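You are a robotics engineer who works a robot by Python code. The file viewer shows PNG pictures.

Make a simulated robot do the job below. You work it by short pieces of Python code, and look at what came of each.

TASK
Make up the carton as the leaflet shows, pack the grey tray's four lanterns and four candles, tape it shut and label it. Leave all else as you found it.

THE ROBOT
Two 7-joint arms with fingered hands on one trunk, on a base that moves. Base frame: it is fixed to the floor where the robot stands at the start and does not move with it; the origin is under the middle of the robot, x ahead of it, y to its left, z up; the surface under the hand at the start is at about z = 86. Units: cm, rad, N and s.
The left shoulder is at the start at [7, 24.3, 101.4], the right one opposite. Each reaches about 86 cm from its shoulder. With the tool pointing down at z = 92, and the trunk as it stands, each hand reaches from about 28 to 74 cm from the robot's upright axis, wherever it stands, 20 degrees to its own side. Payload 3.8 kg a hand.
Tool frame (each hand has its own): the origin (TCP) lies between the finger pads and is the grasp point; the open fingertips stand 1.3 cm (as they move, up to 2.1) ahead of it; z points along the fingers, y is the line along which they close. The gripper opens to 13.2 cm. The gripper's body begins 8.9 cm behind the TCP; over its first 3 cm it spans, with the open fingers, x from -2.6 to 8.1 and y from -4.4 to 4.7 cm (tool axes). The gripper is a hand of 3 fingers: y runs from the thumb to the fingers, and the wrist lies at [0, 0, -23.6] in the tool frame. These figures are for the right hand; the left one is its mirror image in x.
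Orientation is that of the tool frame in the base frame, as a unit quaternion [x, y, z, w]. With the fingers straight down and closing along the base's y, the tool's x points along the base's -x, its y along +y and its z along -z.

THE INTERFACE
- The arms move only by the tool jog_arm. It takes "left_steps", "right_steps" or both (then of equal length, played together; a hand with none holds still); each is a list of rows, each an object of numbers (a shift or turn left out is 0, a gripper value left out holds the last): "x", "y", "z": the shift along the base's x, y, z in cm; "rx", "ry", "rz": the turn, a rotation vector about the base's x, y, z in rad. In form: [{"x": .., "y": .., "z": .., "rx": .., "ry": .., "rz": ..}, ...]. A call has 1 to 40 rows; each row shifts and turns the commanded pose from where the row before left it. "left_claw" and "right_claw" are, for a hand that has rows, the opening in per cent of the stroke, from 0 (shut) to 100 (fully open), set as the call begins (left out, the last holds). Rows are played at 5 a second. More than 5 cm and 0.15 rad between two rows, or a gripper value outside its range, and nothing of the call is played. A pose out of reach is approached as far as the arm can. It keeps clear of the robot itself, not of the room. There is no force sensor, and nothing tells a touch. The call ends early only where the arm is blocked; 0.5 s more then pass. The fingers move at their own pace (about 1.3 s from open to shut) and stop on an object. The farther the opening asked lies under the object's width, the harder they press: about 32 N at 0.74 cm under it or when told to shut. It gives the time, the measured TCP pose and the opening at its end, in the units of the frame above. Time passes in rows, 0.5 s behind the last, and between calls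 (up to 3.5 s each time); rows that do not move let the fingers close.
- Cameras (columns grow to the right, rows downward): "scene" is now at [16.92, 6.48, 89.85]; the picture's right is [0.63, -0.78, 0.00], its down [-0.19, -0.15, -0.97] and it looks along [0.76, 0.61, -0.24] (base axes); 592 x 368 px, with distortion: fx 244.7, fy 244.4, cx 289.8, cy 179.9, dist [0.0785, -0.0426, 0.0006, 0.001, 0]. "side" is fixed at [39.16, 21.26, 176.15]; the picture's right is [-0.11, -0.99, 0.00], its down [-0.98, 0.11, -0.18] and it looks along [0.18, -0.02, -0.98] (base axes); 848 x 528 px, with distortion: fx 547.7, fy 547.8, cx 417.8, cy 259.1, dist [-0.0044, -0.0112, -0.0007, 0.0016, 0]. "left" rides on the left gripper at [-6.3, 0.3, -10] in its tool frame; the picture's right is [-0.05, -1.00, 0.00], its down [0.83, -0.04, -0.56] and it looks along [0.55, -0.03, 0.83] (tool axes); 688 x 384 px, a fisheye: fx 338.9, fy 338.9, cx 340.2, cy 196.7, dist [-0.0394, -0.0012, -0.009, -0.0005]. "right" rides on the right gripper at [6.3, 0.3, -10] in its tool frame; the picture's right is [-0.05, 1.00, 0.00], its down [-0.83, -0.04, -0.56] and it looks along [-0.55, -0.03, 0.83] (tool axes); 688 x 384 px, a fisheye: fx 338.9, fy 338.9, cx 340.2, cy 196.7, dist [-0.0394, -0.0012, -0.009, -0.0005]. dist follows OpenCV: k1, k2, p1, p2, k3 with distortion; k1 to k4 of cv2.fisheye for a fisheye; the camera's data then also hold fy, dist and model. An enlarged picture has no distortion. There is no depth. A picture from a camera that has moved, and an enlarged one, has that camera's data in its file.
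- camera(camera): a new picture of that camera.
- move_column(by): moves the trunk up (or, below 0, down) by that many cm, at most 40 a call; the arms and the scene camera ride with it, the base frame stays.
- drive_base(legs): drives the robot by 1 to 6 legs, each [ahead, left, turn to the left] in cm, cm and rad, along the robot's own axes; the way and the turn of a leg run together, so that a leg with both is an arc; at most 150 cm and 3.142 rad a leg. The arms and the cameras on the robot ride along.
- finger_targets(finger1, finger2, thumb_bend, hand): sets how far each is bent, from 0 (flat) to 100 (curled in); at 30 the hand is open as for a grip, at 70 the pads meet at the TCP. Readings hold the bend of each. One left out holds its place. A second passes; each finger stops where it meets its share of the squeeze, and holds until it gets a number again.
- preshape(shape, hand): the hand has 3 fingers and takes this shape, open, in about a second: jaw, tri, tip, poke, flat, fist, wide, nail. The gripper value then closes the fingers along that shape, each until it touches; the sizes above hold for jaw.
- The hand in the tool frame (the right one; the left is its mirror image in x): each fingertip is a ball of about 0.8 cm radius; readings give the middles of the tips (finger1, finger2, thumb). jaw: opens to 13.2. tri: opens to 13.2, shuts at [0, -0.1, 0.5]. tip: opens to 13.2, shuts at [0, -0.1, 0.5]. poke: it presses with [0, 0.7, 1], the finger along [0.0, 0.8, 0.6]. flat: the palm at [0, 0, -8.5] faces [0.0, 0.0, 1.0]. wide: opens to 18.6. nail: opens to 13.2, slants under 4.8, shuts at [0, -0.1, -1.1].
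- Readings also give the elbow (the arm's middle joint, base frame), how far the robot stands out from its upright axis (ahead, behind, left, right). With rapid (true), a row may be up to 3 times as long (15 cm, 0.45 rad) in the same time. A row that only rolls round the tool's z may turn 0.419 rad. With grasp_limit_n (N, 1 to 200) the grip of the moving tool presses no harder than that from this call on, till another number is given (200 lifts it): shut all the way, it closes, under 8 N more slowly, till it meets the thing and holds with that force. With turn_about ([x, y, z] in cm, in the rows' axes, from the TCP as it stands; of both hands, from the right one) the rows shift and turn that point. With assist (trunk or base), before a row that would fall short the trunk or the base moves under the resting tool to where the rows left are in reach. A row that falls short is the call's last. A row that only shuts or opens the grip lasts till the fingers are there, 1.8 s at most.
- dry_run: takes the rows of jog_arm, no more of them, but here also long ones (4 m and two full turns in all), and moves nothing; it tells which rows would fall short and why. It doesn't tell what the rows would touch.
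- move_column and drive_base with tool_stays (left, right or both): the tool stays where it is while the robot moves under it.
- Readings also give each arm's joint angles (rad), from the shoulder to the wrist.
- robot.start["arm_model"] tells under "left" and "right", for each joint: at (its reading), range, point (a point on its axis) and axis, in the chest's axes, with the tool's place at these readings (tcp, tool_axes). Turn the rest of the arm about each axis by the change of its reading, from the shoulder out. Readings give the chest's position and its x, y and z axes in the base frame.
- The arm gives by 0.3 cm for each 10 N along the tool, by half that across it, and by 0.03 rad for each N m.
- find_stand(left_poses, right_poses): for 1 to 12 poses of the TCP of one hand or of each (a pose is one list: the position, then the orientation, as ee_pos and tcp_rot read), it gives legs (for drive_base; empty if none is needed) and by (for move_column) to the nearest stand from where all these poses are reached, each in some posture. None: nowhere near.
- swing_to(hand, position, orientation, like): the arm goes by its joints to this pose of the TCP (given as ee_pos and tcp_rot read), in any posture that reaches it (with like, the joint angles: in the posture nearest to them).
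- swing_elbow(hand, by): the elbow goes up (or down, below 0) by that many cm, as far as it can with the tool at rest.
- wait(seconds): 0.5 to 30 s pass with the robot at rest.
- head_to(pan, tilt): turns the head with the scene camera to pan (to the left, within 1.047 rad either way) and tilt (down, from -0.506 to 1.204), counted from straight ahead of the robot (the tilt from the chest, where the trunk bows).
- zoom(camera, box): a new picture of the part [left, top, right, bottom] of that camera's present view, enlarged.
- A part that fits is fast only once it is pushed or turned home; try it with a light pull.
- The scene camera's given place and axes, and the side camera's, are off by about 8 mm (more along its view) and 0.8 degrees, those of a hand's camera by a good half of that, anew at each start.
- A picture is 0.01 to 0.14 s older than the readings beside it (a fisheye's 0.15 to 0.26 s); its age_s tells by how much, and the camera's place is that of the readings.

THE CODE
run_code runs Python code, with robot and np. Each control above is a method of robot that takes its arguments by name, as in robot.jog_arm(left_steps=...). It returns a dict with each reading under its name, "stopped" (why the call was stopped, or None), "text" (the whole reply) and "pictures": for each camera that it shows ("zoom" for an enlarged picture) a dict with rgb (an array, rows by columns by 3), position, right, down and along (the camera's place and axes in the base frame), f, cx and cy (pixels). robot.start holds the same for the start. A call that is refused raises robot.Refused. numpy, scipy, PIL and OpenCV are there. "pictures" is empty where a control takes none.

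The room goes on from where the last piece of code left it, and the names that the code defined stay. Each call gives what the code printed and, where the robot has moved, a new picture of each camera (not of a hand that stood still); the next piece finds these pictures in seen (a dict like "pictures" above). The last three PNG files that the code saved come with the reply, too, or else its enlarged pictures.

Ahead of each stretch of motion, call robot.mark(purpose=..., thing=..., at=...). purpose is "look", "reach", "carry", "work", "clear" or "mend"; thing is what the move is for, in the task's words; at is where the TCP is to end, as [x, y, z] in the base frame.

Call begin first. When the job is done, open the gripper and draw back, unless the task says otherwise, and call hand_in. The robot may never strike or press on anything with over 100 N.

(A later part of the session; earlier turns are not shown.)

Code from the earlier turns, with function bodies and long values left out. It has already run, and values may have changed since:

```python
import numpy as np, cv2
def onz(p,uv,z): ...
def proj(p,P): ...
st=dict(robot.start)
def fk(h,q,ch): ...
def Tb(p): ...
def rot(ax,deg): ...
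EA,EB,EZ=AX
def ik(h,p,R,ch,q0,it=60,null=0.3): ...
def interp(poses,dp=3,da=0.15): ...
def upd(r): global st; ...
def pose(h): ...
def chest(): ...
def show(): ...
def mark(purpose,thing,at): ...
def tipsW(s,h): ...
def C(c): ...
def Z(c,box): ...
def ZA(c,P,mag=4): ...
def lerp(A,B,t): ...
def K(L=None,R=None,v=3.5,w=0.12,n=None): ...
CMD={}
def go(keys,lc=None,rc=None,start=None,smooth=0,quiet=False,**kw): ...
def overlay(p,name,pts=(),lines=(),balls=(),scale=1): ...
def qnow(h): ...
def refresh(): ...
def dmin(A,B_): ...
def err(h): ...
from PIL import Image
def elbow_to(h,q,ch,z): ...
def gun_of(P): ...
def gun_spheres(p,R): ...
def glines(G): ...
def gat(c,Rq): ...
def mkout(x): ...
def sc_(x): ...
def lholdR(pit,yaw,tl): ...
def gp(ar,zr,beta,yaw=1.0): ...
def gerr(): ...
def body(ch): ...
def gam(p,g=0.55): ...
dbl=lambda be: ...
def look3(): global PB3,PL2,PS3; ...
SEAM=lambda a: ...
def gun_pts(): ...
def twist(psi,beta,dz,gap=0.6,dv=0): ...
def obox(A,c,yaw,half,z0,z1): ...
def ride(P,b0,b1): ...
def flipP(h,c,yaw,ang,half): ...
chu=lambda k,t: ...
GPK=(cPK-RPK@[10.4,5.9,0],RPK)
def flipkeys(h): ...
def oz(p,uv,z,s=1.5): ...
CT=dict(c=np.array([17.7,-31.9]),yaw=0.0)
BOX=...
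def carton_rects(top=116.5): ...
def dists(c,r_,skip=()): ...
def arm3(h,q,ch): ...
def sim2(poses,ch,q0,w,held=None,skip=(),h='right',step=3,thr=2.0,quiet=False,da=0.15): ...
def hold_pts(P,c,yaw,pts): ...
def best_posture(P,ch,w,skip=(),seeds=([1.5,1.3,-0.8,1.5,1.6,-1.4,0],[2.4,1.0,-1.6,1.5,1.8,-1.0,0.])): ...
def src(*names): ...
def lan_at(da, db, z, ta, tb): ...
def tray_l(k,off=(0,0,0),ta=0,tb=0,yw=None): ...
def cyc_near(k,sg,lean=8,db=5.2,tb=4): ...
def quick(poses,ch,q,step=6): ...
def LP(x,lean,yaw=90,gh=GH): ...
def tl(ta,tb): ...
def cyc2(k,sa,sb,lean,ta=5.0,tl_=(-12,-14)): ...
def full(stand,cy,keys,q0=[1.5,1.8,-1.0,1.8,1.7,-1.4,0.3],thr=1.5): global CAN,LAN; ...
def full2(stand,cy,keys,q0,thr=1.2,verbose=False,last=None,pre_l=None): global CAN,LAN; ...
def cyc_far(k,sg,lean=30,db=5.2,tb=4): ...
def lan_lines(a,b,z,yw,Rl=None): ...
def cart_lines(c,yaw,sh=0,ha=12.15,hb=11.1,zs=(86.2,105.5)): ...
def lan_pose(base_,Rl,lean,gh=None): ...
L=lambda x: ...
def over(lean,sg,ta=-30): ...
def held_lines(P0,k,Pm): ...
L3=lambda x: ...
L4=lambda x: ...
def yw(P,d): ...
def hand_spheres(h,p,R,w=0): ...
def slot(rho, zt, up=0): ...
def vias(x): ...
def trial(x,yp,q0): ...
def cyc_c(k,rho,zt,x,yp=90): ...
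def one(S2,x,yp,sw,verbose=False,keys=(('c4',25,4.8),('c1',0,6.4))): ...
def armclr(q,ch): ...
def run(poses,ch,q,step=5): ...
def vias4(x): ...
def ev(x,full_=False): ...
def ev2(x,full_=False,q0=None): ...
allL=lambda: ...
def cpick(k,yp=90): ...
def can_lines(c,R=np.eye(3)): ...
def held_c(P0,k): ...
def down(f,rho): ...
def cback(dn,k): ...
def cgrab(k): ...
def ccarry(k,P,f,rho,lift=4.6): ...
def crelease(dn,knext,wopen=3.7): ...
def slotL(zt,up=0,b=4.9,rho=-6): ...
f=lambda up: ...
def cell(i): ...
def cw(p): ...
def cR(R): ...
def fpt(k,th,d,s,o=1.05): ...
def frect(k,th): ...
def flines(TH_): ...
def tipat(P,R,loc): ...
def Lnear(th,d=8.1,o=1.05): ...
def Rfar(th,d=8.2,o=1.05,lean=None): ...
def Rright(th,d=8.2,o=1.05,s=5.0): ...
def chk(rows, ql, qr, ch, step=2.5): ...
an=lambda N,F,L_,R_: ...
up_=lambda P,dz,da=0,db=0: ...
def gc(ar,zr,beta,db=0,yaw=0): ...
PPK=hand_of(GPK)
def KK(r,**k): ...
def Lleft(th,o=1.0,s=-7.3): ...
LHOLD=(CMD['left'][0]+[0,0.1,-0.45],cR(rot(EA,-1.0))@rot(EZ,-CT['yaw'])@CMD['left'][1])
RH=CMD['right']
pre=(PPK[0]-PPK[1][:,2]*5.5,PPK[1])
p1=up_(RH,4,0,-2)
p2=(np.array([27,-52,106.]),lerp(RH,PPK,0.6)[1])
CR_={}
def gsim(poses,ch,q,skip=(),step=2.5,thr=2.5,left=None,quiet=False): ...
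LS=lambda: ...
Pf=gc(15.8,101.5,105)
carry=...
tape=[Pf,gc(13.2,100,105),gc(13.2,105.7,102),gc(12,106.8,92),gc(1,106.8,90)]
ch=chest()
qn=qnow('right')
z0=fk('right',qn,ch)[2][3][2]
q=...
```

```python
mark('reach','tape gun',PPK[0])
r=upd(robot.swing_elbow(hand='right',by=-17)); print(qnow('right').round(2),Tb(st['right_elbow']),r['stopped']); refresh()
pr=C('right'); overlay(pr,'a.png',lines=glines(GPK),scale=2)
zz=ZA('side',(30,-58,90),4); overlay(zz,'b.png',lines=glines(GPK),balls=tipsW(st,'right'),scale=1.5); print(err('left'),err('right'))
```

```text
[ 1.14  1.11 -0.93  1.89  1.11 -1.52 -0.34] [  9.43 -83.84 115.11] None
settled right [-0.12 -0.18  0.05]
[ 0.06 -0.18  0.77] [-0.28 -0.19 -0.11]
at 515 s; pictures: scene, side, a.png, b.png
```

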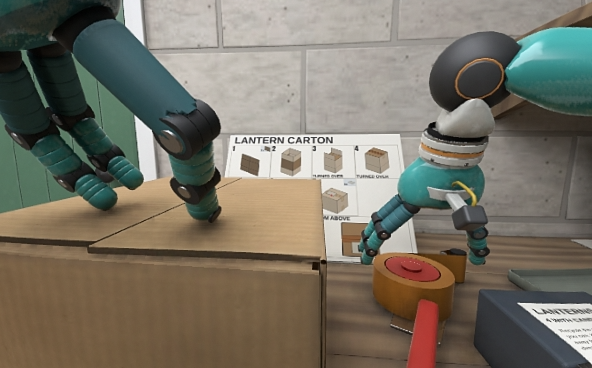

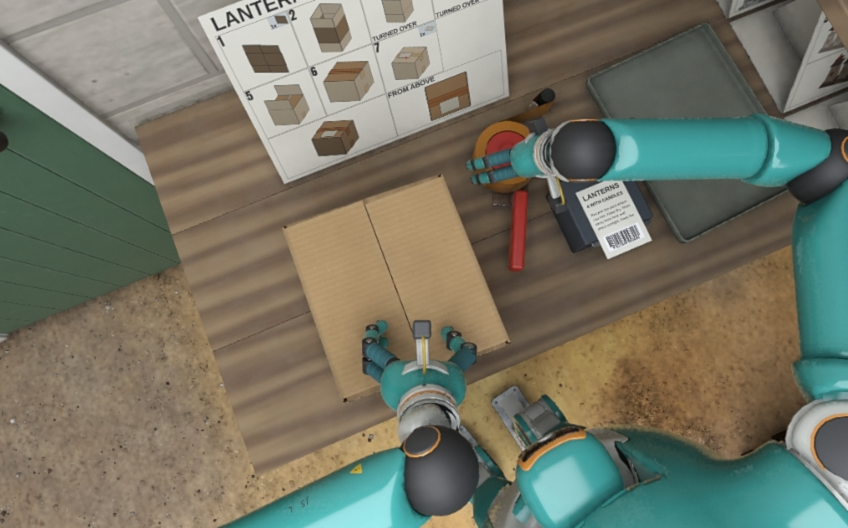

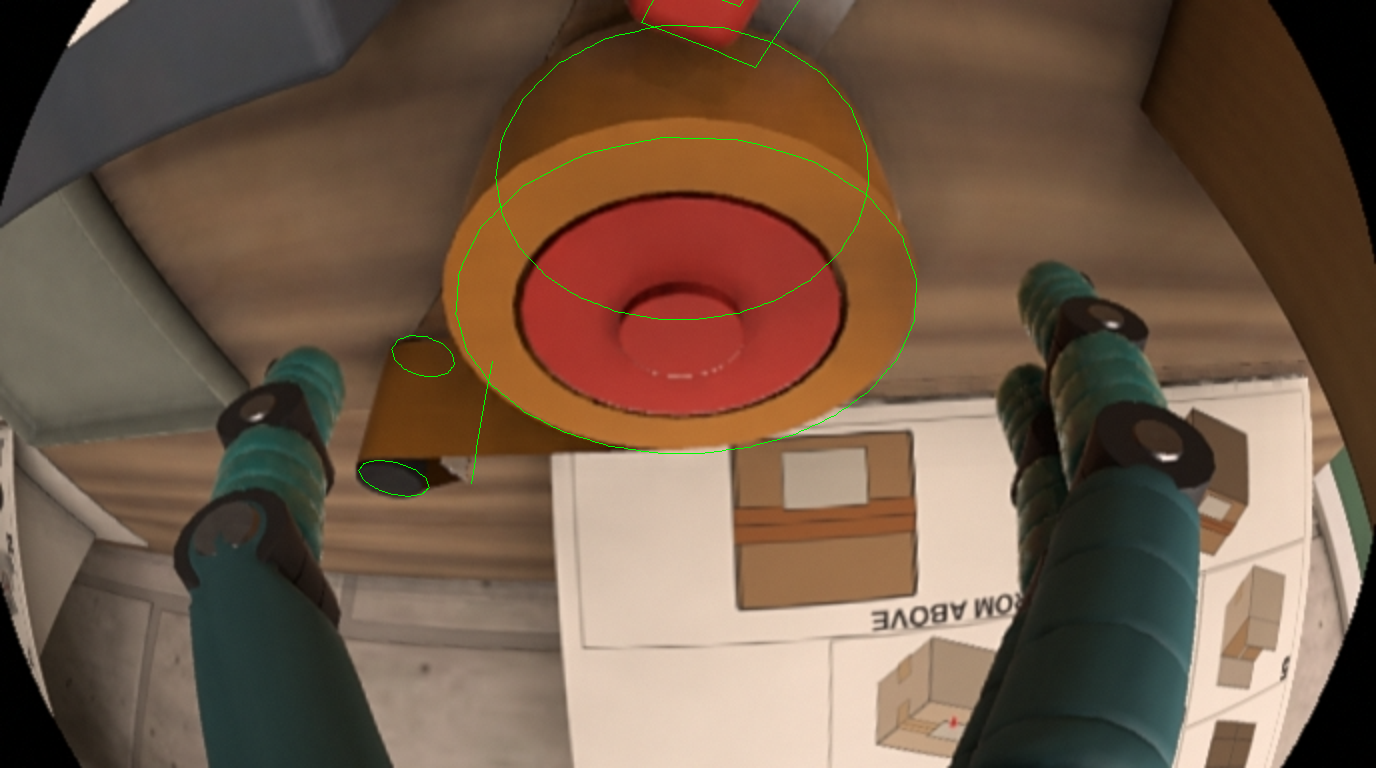

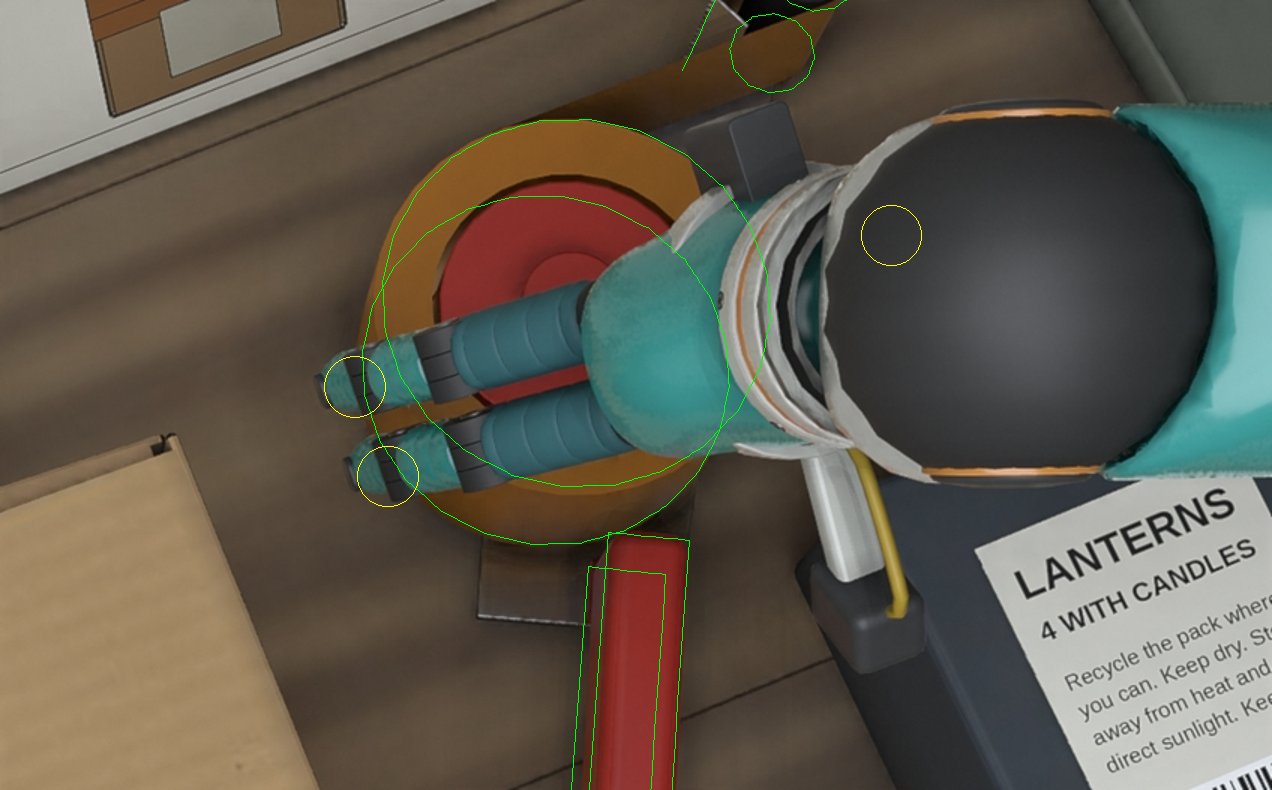

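```python
Pg=(PPK[0]+[0.0,0.1,0.05],PPK[1])
go([K(R=Pg,v=1.8)],start=CMD.copy())
go([K(R=Pg,n=1)],rc=0,start=CMD.copy(),grasp_limit_n=200)
refresh(); print(st['right_fingertips'],st['right_width']); RG0=C('right')
q=gsim(carry,chest(),qnow('right'),left=LS(),skip=('bench',))
if 9.0<st['right_width']<10.6:
    mark('carry','tape gun',Pf[0])
    go([K(R=carry[1],v=1.7)]+[K(R=p,v=2.8,w=0.1) for p in carry[2:]],start=CMD.copy(),smooth=1)
refresh(); show(); print(st['right_fingertips'],err('left'))
Gn=gun_of(pose('right')); RG1=C('right'); overlay(RG1,'a.png',lines=glines(Gn),scale=2)
zz=ZA('side',cw((17,0,112)),3); overlay(zz,'b.png',lines=glines(Gn),scale=1.5)
overlay(Z('scene',[150,0,400,250]),'c.png',lines=glines(Gn),scale=1.5)
```

```text
right err [-0.11  0.17  0.12] 0.5 deg
right err [-0.12  0.15 -0.03] 0.5 deg
[[1.09, 5.8, 0.55], [-1.24, 5.72, 0.45], [0.07, -5.79, 0.47]] 9.92
[ 32.6 -57.   97.1] [ 1.2   1.1  -0.92  1.8   1.15 -1.54 -0.41] m 0.47 e 0.0 [ 10. -83. 116.] {'block': (2.2, 'plate')}
[ 35.5 -53.  108. ] [ 1.35  1.   -0.7   1.32  1.6  -1.64 -0.28] m 0.37 e 0.0 [ 12. -79. 119.] {'carton': (2.1, 'handle')}
[ 39.5 -44.  112. ] [ 1.31  0.81 -0.5   0.98  1.86 -1.41  0.13] m 0.38 e 0.0 [ 13. -75. 116.] {}
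[ 41.7 -32.4 110. ] [ 1.28  0.58 -0.48  0.9   1.86 -1.08  0.33] m 0.66 e 0.0 [ 14. -68. 112.] {'carton': (1.6, 'roller')}
right err [-0.1   0.13  0.15] 0.6 deg
settled right [ 0.07 -0.03  0.13]
left [ 10.24 -31.5  107.09] z [ 0.5  -0.12 -0.86] y [0.35 0.93 0.07] w 6.53 q [ 1.66  0.95 -1.11  2.34  1.3  -1.45  2.73] elb [ -6.14   1.28 125.22]
right [ 41.63 -32.3  110.3 ] z [ 0.09  0.93 -0.34] y [ 0.98 -0.02  0.22] w 9.86 q [ 1.27  0.57 -0.46  0.9   1.85 -1.1   0.33] elb [ 13.64 -68.31 111.45]
base [-25.75 -44.54  14.5 ] trunk [-48.2, -0.1] t 524.5
[[1.09, 5.8, 0.55], [-1.24, 5.72, 0.45], [0.07, -5.79, 0.47]] [ 0.07 -0.18  0.77]
at 524 s; pictures: scene, right, side, a.png, b.png, c.png
```

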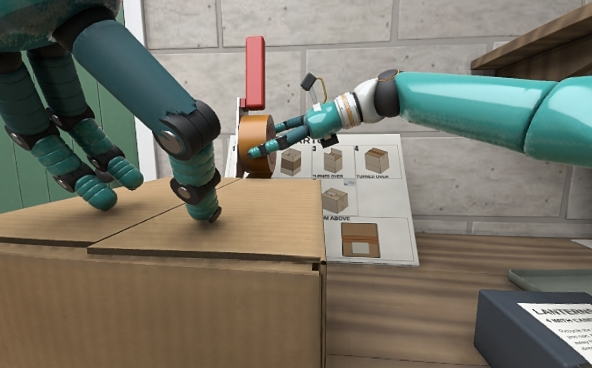

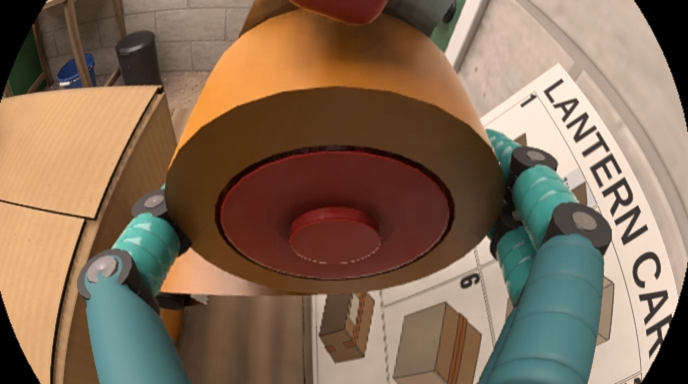

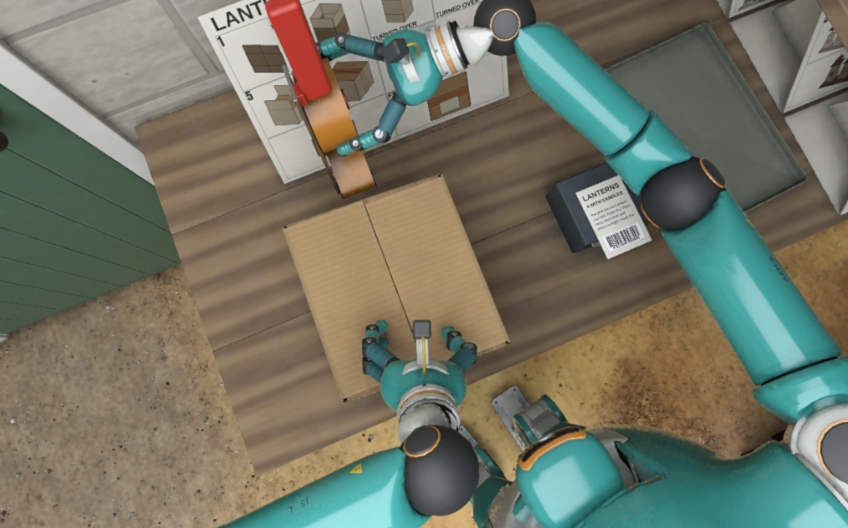

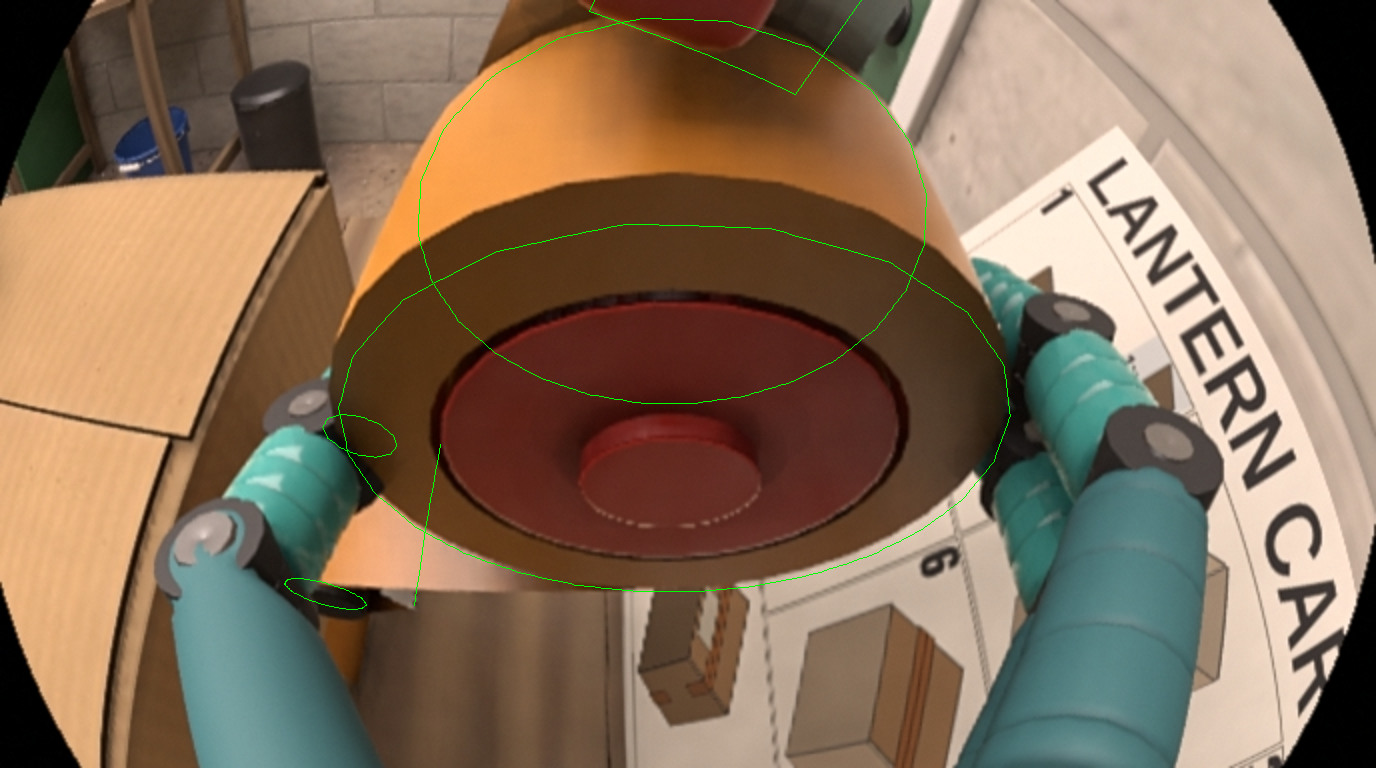

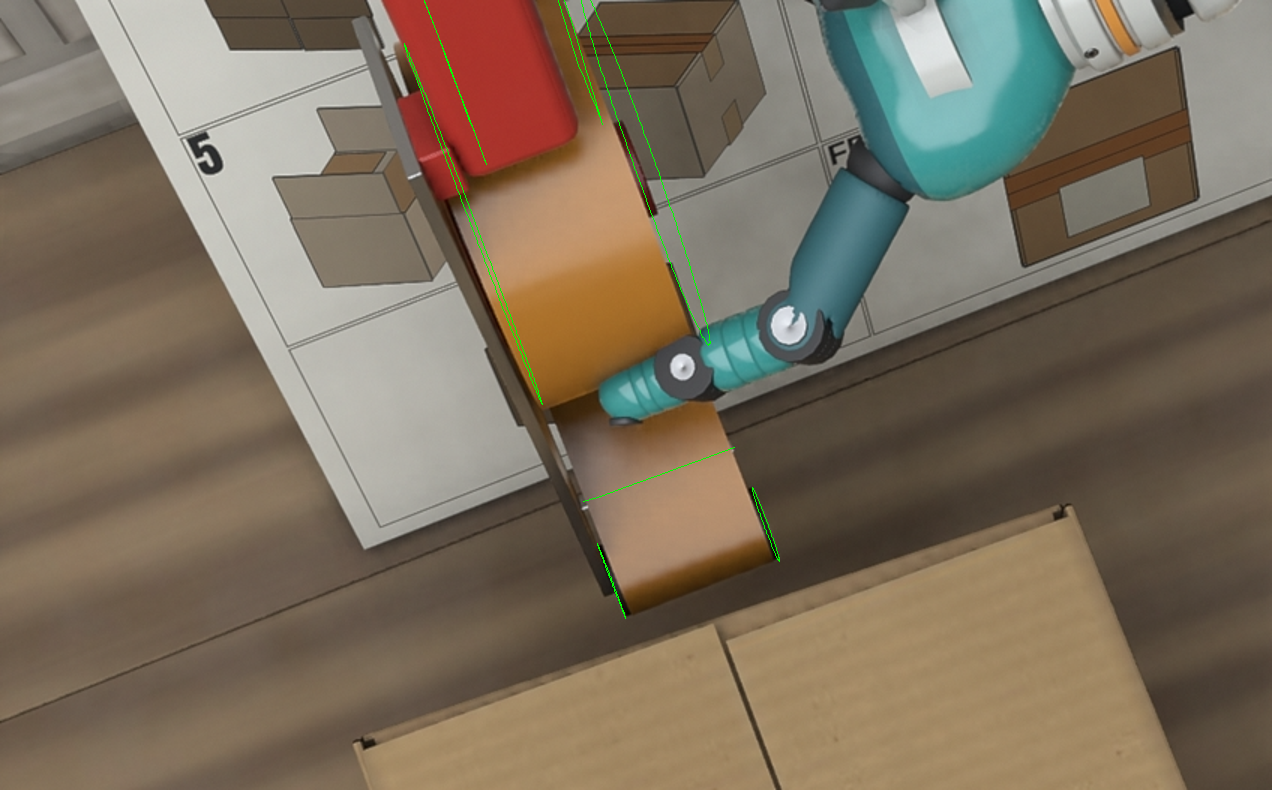

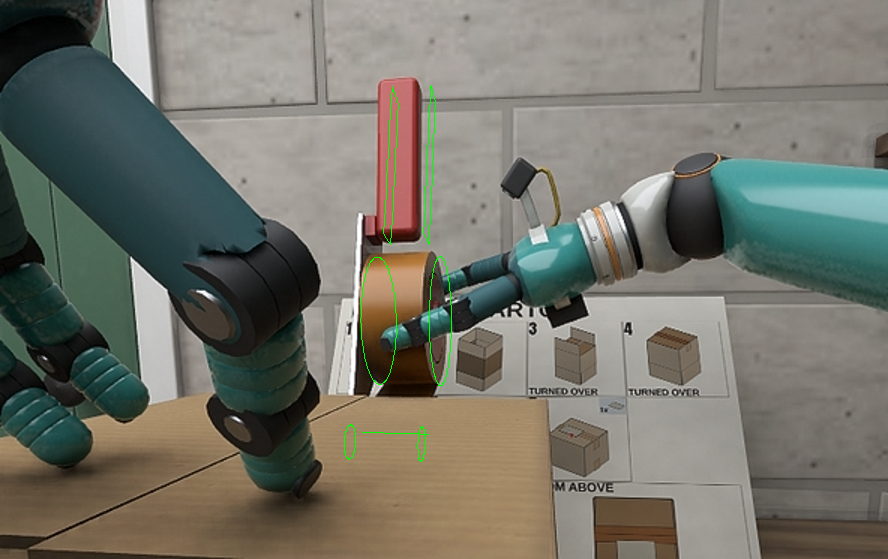

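```python
Pn=pose('right'); Rq2=rot(Pn[1][:,1],-2.2)@Gn[1]; print('X axis',Rq2[:,0]); o2=Gn[0]+[0,0.02,0]
RGH=Rq2.T@Pn[1]; GT=Rq2.T@(Pn[0]-o2); print(GT)
tc=lambda p: rot(EZ,-CT['yaw'])@(np.array(p)-np.r_[CT['c'],0])
print('side far corners',[tc(onz(zz,np.array(uv)/1.5,105.55)) for uv in((354,743),(1073,506))],'seam',[tc(onz(zz,np.array(uv)/1.5,105.7)) for uv in((725,641),(775,785))])
print('right cam seam',[tc(onz(RG1,np.array(uv)/2,105.7)) for uv in((167,436),(5,401))],'wall',[tc(onz(RG1,np.array(uv)/2,105.3)) for uv in((330,178),(203,440),(130,760))])
PL=C('left'); Image.fromarray(PL['rgb']).resize((1376,768)).save('a.png')
zs_=ZA('side',cw((0,0,105.7)),2.3); overlay(zs_,'b.png',lines=glines(gun_of(Pn)),scale=1.5)
overlay(Z('scene',[150,0,400,250]),'c.png',lines=glines(gun_of(Pn)),scale=1.5)
```

```text
X axis [0.26 0.02 0.96]
[10.38  5.91 -0.67]
side far corners [array([ 12.43,  11.38, 105.55]), array([ 11.72, -11.25, 105.55])] seam [array([ 11.43,   0.03, 105.7 ]), array([  6.77,   0.15, 105.7 ])]
right cam seam [array([ 11.37,  -0.32, 105.7 ]), array([  2.59,  -0.24, 105.7 ])] wall [array([ 12.53,  11.02, 105.3 ]), array([ 12.38,  -0.05, 105.3 ]), array([ 12.22,  -8.94, 105.3 ])]
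at 524 s; pictures: a.png, b.png, c.png
```

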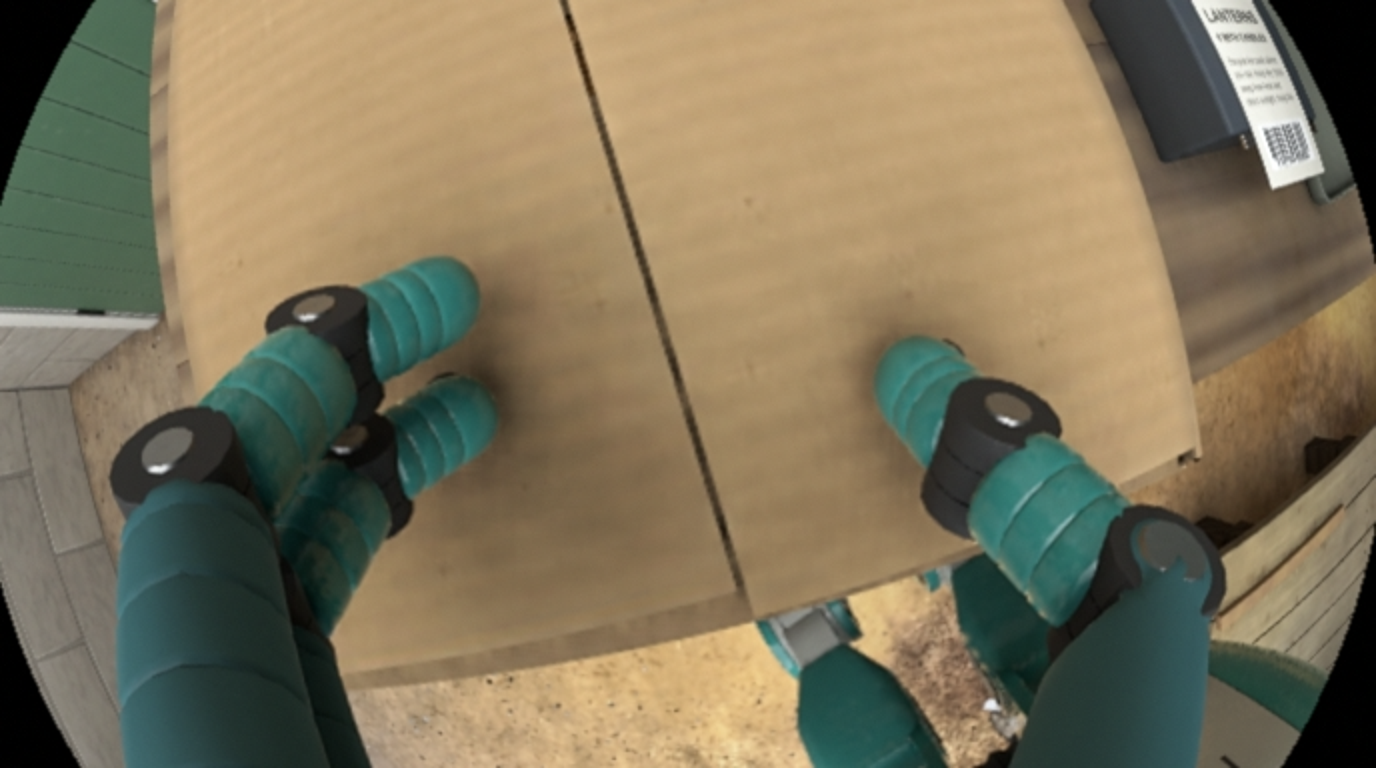

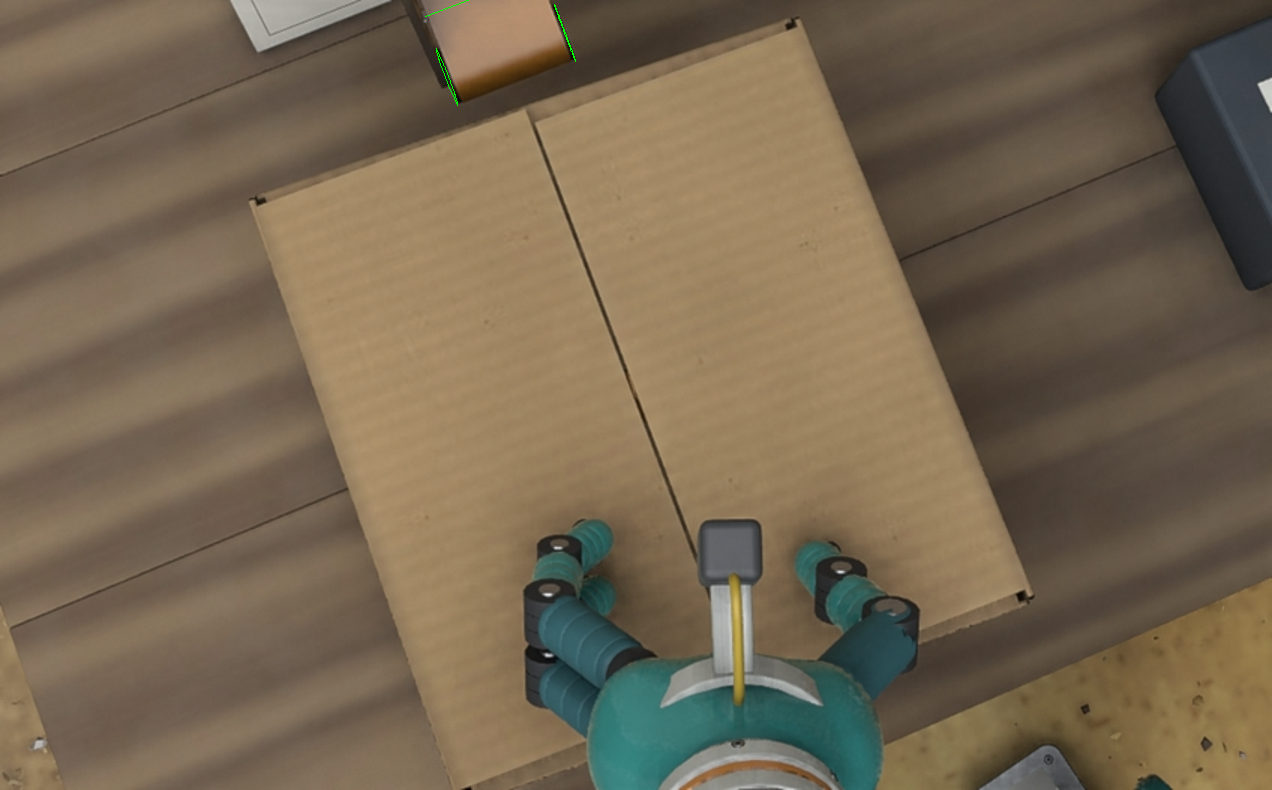

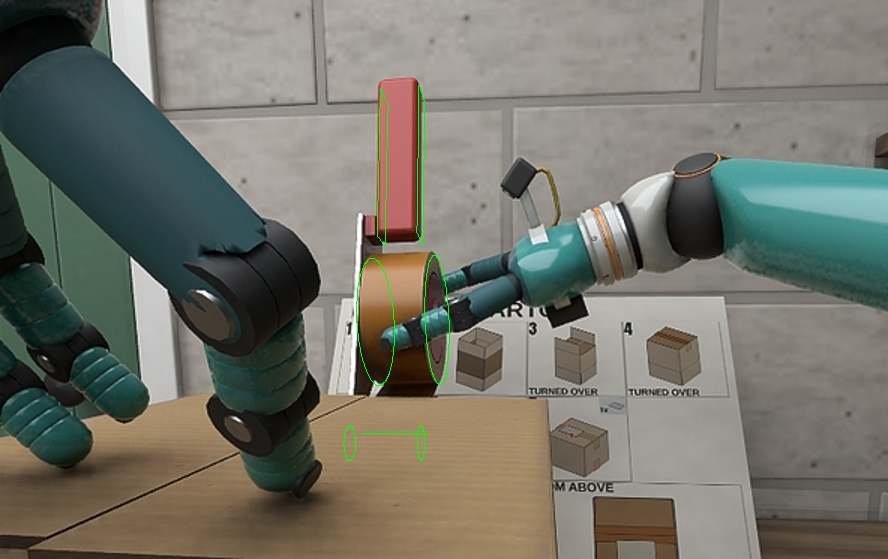

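```python
ZTOP=105.62; SB=0.0
W0=gc(14.6,99.9,105,SB,-1.3); W1=gc(13.15,99.9,105,SB,-1.3); W2=gc(13.1,104.9,102,SB,-1.3)
mark('work','tape on the top seam',W1[0])
go([K(R=W0,v=1.2,w=0.06),K(R=W1,v=0.5)],start=CMD.copy()); gerr(); refresh(); gerr(); print(err('left'))
PB2=Z('right',[110,230,290,384]); gam(PB2,0.7).save('b.png'); zz=ZA('side',cw((13,0,104)),5); overlay(zz,'a.png',lines=glines(gun_of(pose('right'))))
```

```text
right err [ 0.09 -0.12  0.09] 0.7 deg
roller [ 30.81 -31.78  99.91] cmd [ 30.63 -31.76  99.9 ] diff [ 0.18 -0.03  0.01] rot [ 0.4 -0.6 -0.2]
settled left [-0.07 -0.13 -0.07]
settled right [-0.01 -0.14  0.17]
roller [ 30.81 -31.91 100.08] cmd [ 30.63 -31.76  99.9 ] diff [ 0.18 -0.15  0.18] rot [ 0.5 -0.6 -0.3]
[-0.04 -0.2   0.77]
at 526 s; pictures: scene, right, side, b.png, a.png
```

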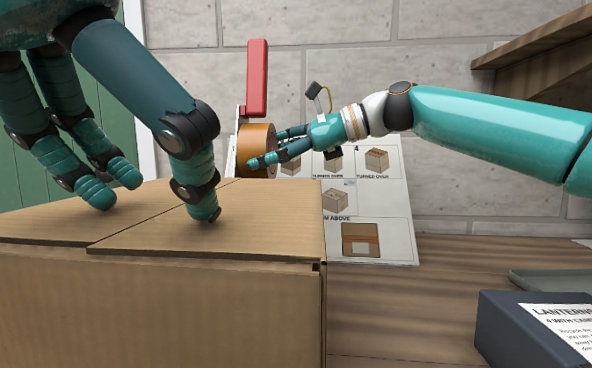

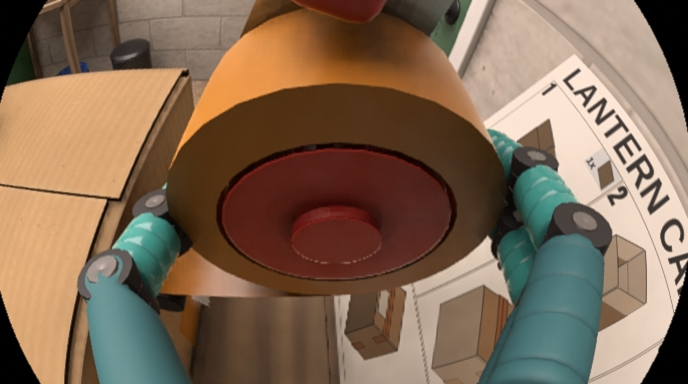

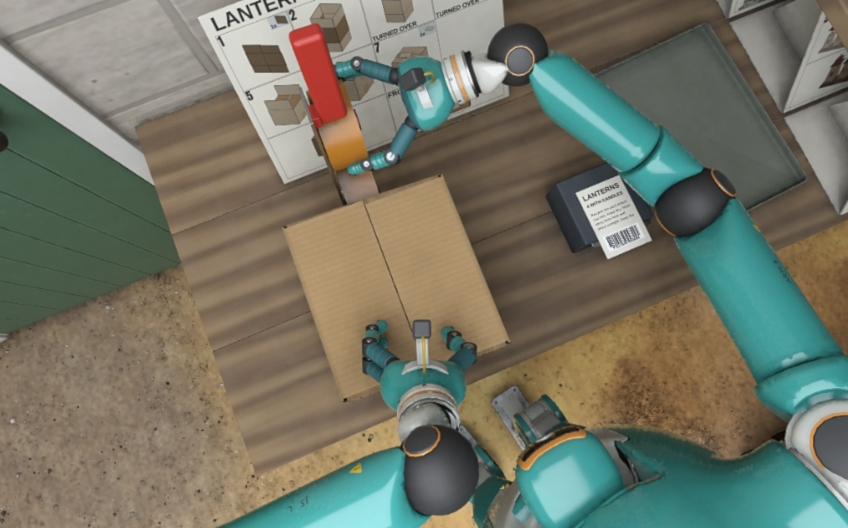

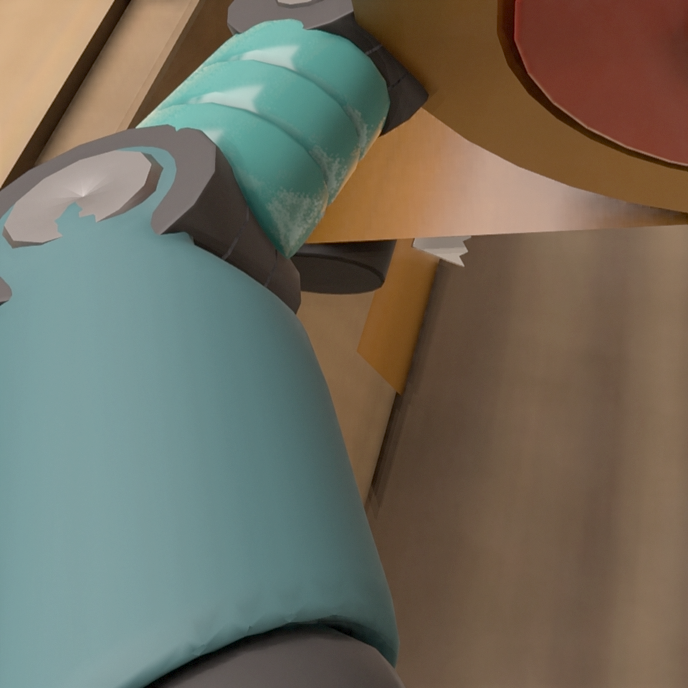

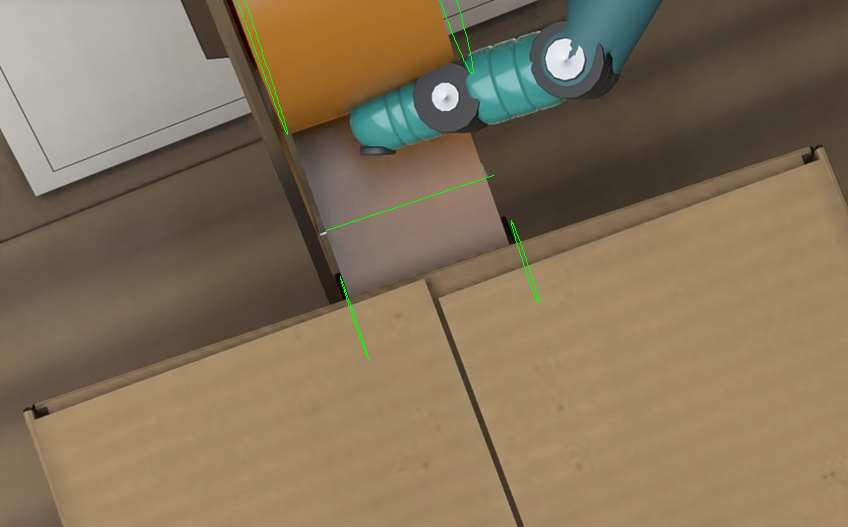

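```python
go([K(R=W2,v=1.0)],start=CMD.copy()); gerr(); refresh(); gerr(); print(err('left'),st['right_fingertips'])
PB2=Z('right',[110,230,290,384]); gam(PB2,0.7).save('b.png'); zz=ZA('side',cw((13,0,104)),5); overlay(zz,'a.png',lines=glines(gun_of(pose('right'))))
```

```text
right err [ 0.07 -0.11 -0.12] 0.8 deg
roller [ 30.78 -31.85 104.68] cmd [ 30.58 -31.76 104.9 ] diff [ 0.2  -0.1  -0.22] rot [ 0.  -0.8 -0. ]
settled left [-0.07 -0.13 -0.07]
settled right [ 0.16 -0.03  0.14]
roller [ 30.93 -31.89 104.82] cmd [ 30.58 -31.76 104.9 ] diff [ 0.36 -0.13 -0.08] rot [ 0.1 -0.8  0.1]
[-0.03 -0.19  0.77] [[1.09, 5.8, 0.55], [-1.21, 5.86, 0.48], [0.04, -5.82, 0.45]]
at 528 s; pictures: scene, right, side, b.png, a.png
```

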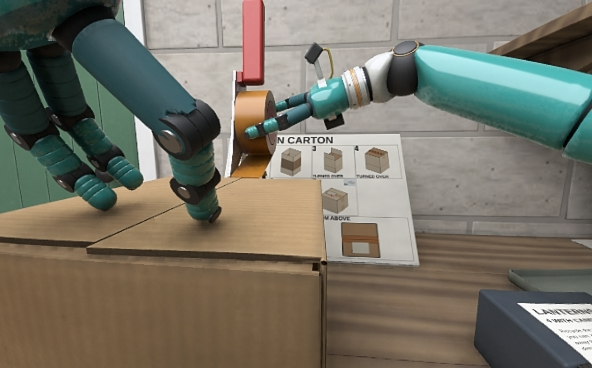

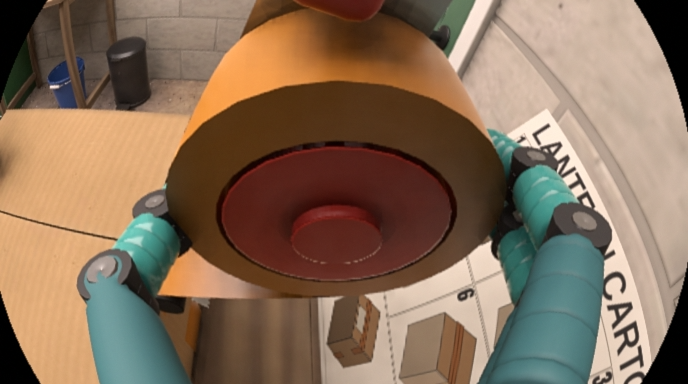

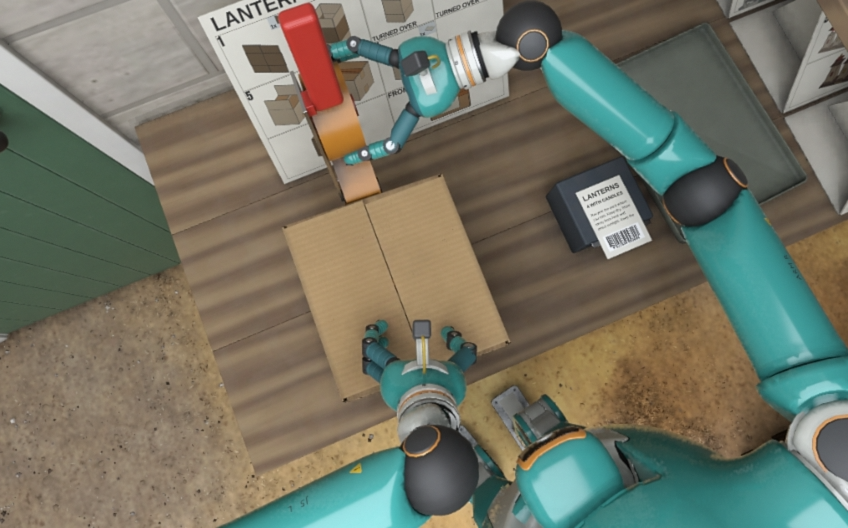

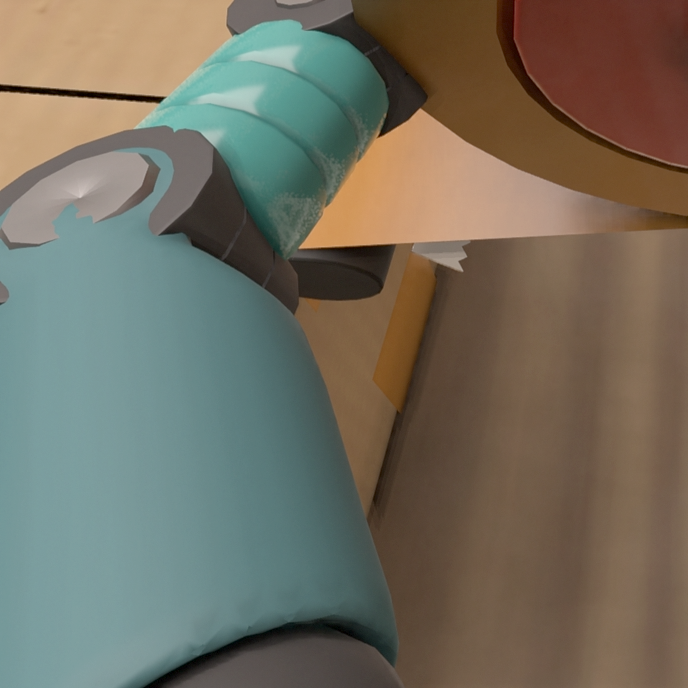

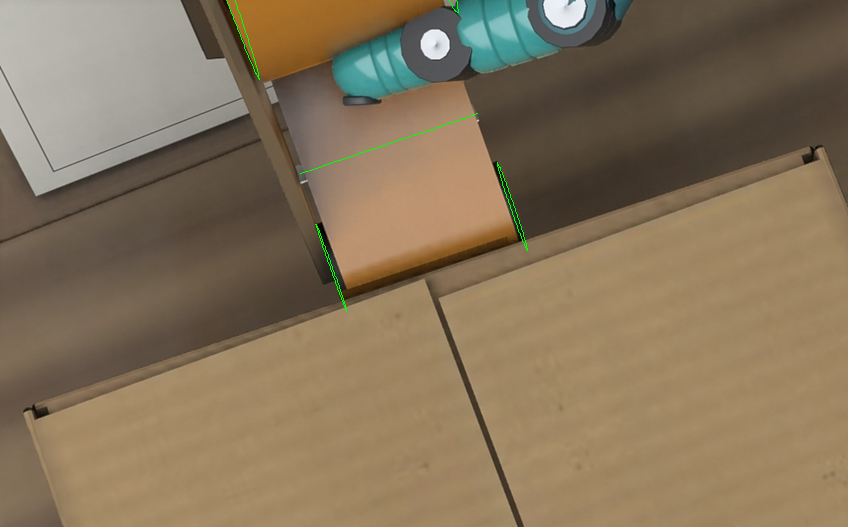

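```python
print([proj(PB2,cw((12.22,-2.45,z))).round() for z in(100,101,102,103,104,105)], proj(PB2,cw((12.22,-2.45,91.7))),proj(PB2,cw((12.22,-2.45,86.2))))
PB3=Z('right',[150,285,200,335]); gam(PB3,0.6).save('a.png'); print([proj(PB3,cw((12.22,-2.45,z))).round() for z in(100,101,102,103,104,105)])
```

```text
[array([309., 303.]), array([299., 290.]), array([288., 277.]), array([276., 262.]), array([264., 247.]), array([250., 229.])] [368.37 376.91] [394.14 408.96]
[array([231., 370.]), array([200., 331.]), array([166., 288.]), array([129., 242.]), array([ 88., 192.]), array([ 44., 137.])]
at 528 s; pictures: a.png
```

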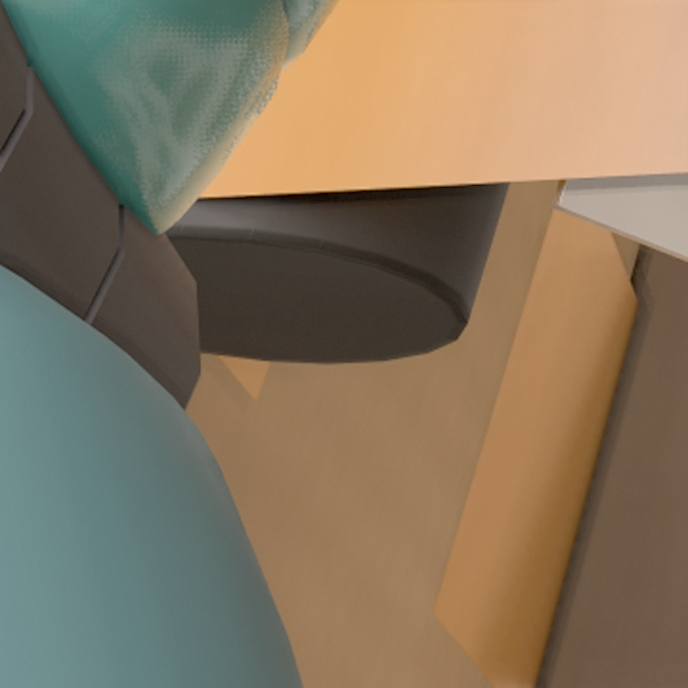

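```python
cc=np.array([11.85,105.38]); arc=[gc(cc[0]+1.28*np.cos(t),cc[1]+1.28*np.sin(t),102-10*t/(np.pi/2),SB+0.05,-1.3+1.3*t/(np.pi/2)) for t in np.radians([0,30,60,90])]
ZR=106.63
for ae in(2,0.5,-1):
    P2=gc(ae,ZR,91,SB+0.05); print(ae,dmin(LS(),hand_spheres('right',*P2,9.7)+gun_spheres(*P2)))
P2=gc(0.0,ZR,91,SB+0.05)
mark('work','tape on the top seam',P2[0])
go([K(R=p,n=1) for p in arc]+[K(R=gc(10.6,ZR,91.5,SB+0.05),n=1),K(R=P2,v=1.5)],start=CMD.copy()); gerr(); refresh(); gerr(); print(err('left'),st['right_fingertips'])
PB2=Z('right',[110,230,290,384]); gam(PB2,0.7).save('b.png'); zz=ZA('side',cw((0,0,105.7)),2.3); overlay(zz,'a.png',lines=glines(gun_of(pose('right'))),scale=1.5)
Image.fromarray(Z('scene',[0,100,330,300])['rgb']).resize((1184,718)).save('c.png')
```

```text
2 (4.8, 'tip', 'roller')
0.5 (3.4, 'tip', 'roller')
-1 (2.1, 'tip', 'roller')
right err [-0.17 -0.13  0.16] 0.6 deg
roller [ 17.22 -31.52 106.85] cmd [ 17.48 -31.42 106.63] diff [-0.26 -0.1   0.22] rot [0.3 0.5 0.2]
settled left [ 0.06 -0.19 -0.01]
roller [ 17.28 -31.55 106.89] cmd [ 17.48 -31.42 106.63] diff [-0.2  -0.13  0.26] rot [0.3 0.5 0.2]
[ 0.09 -0.26  0.82] [[1.09, 5.8, 0.55], [-1.21, 5.86, 0.48], [0.04, -5.82, 0.45]]
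at 531 s; pictures: scene, right, side, b.png, a.png, c.png
```

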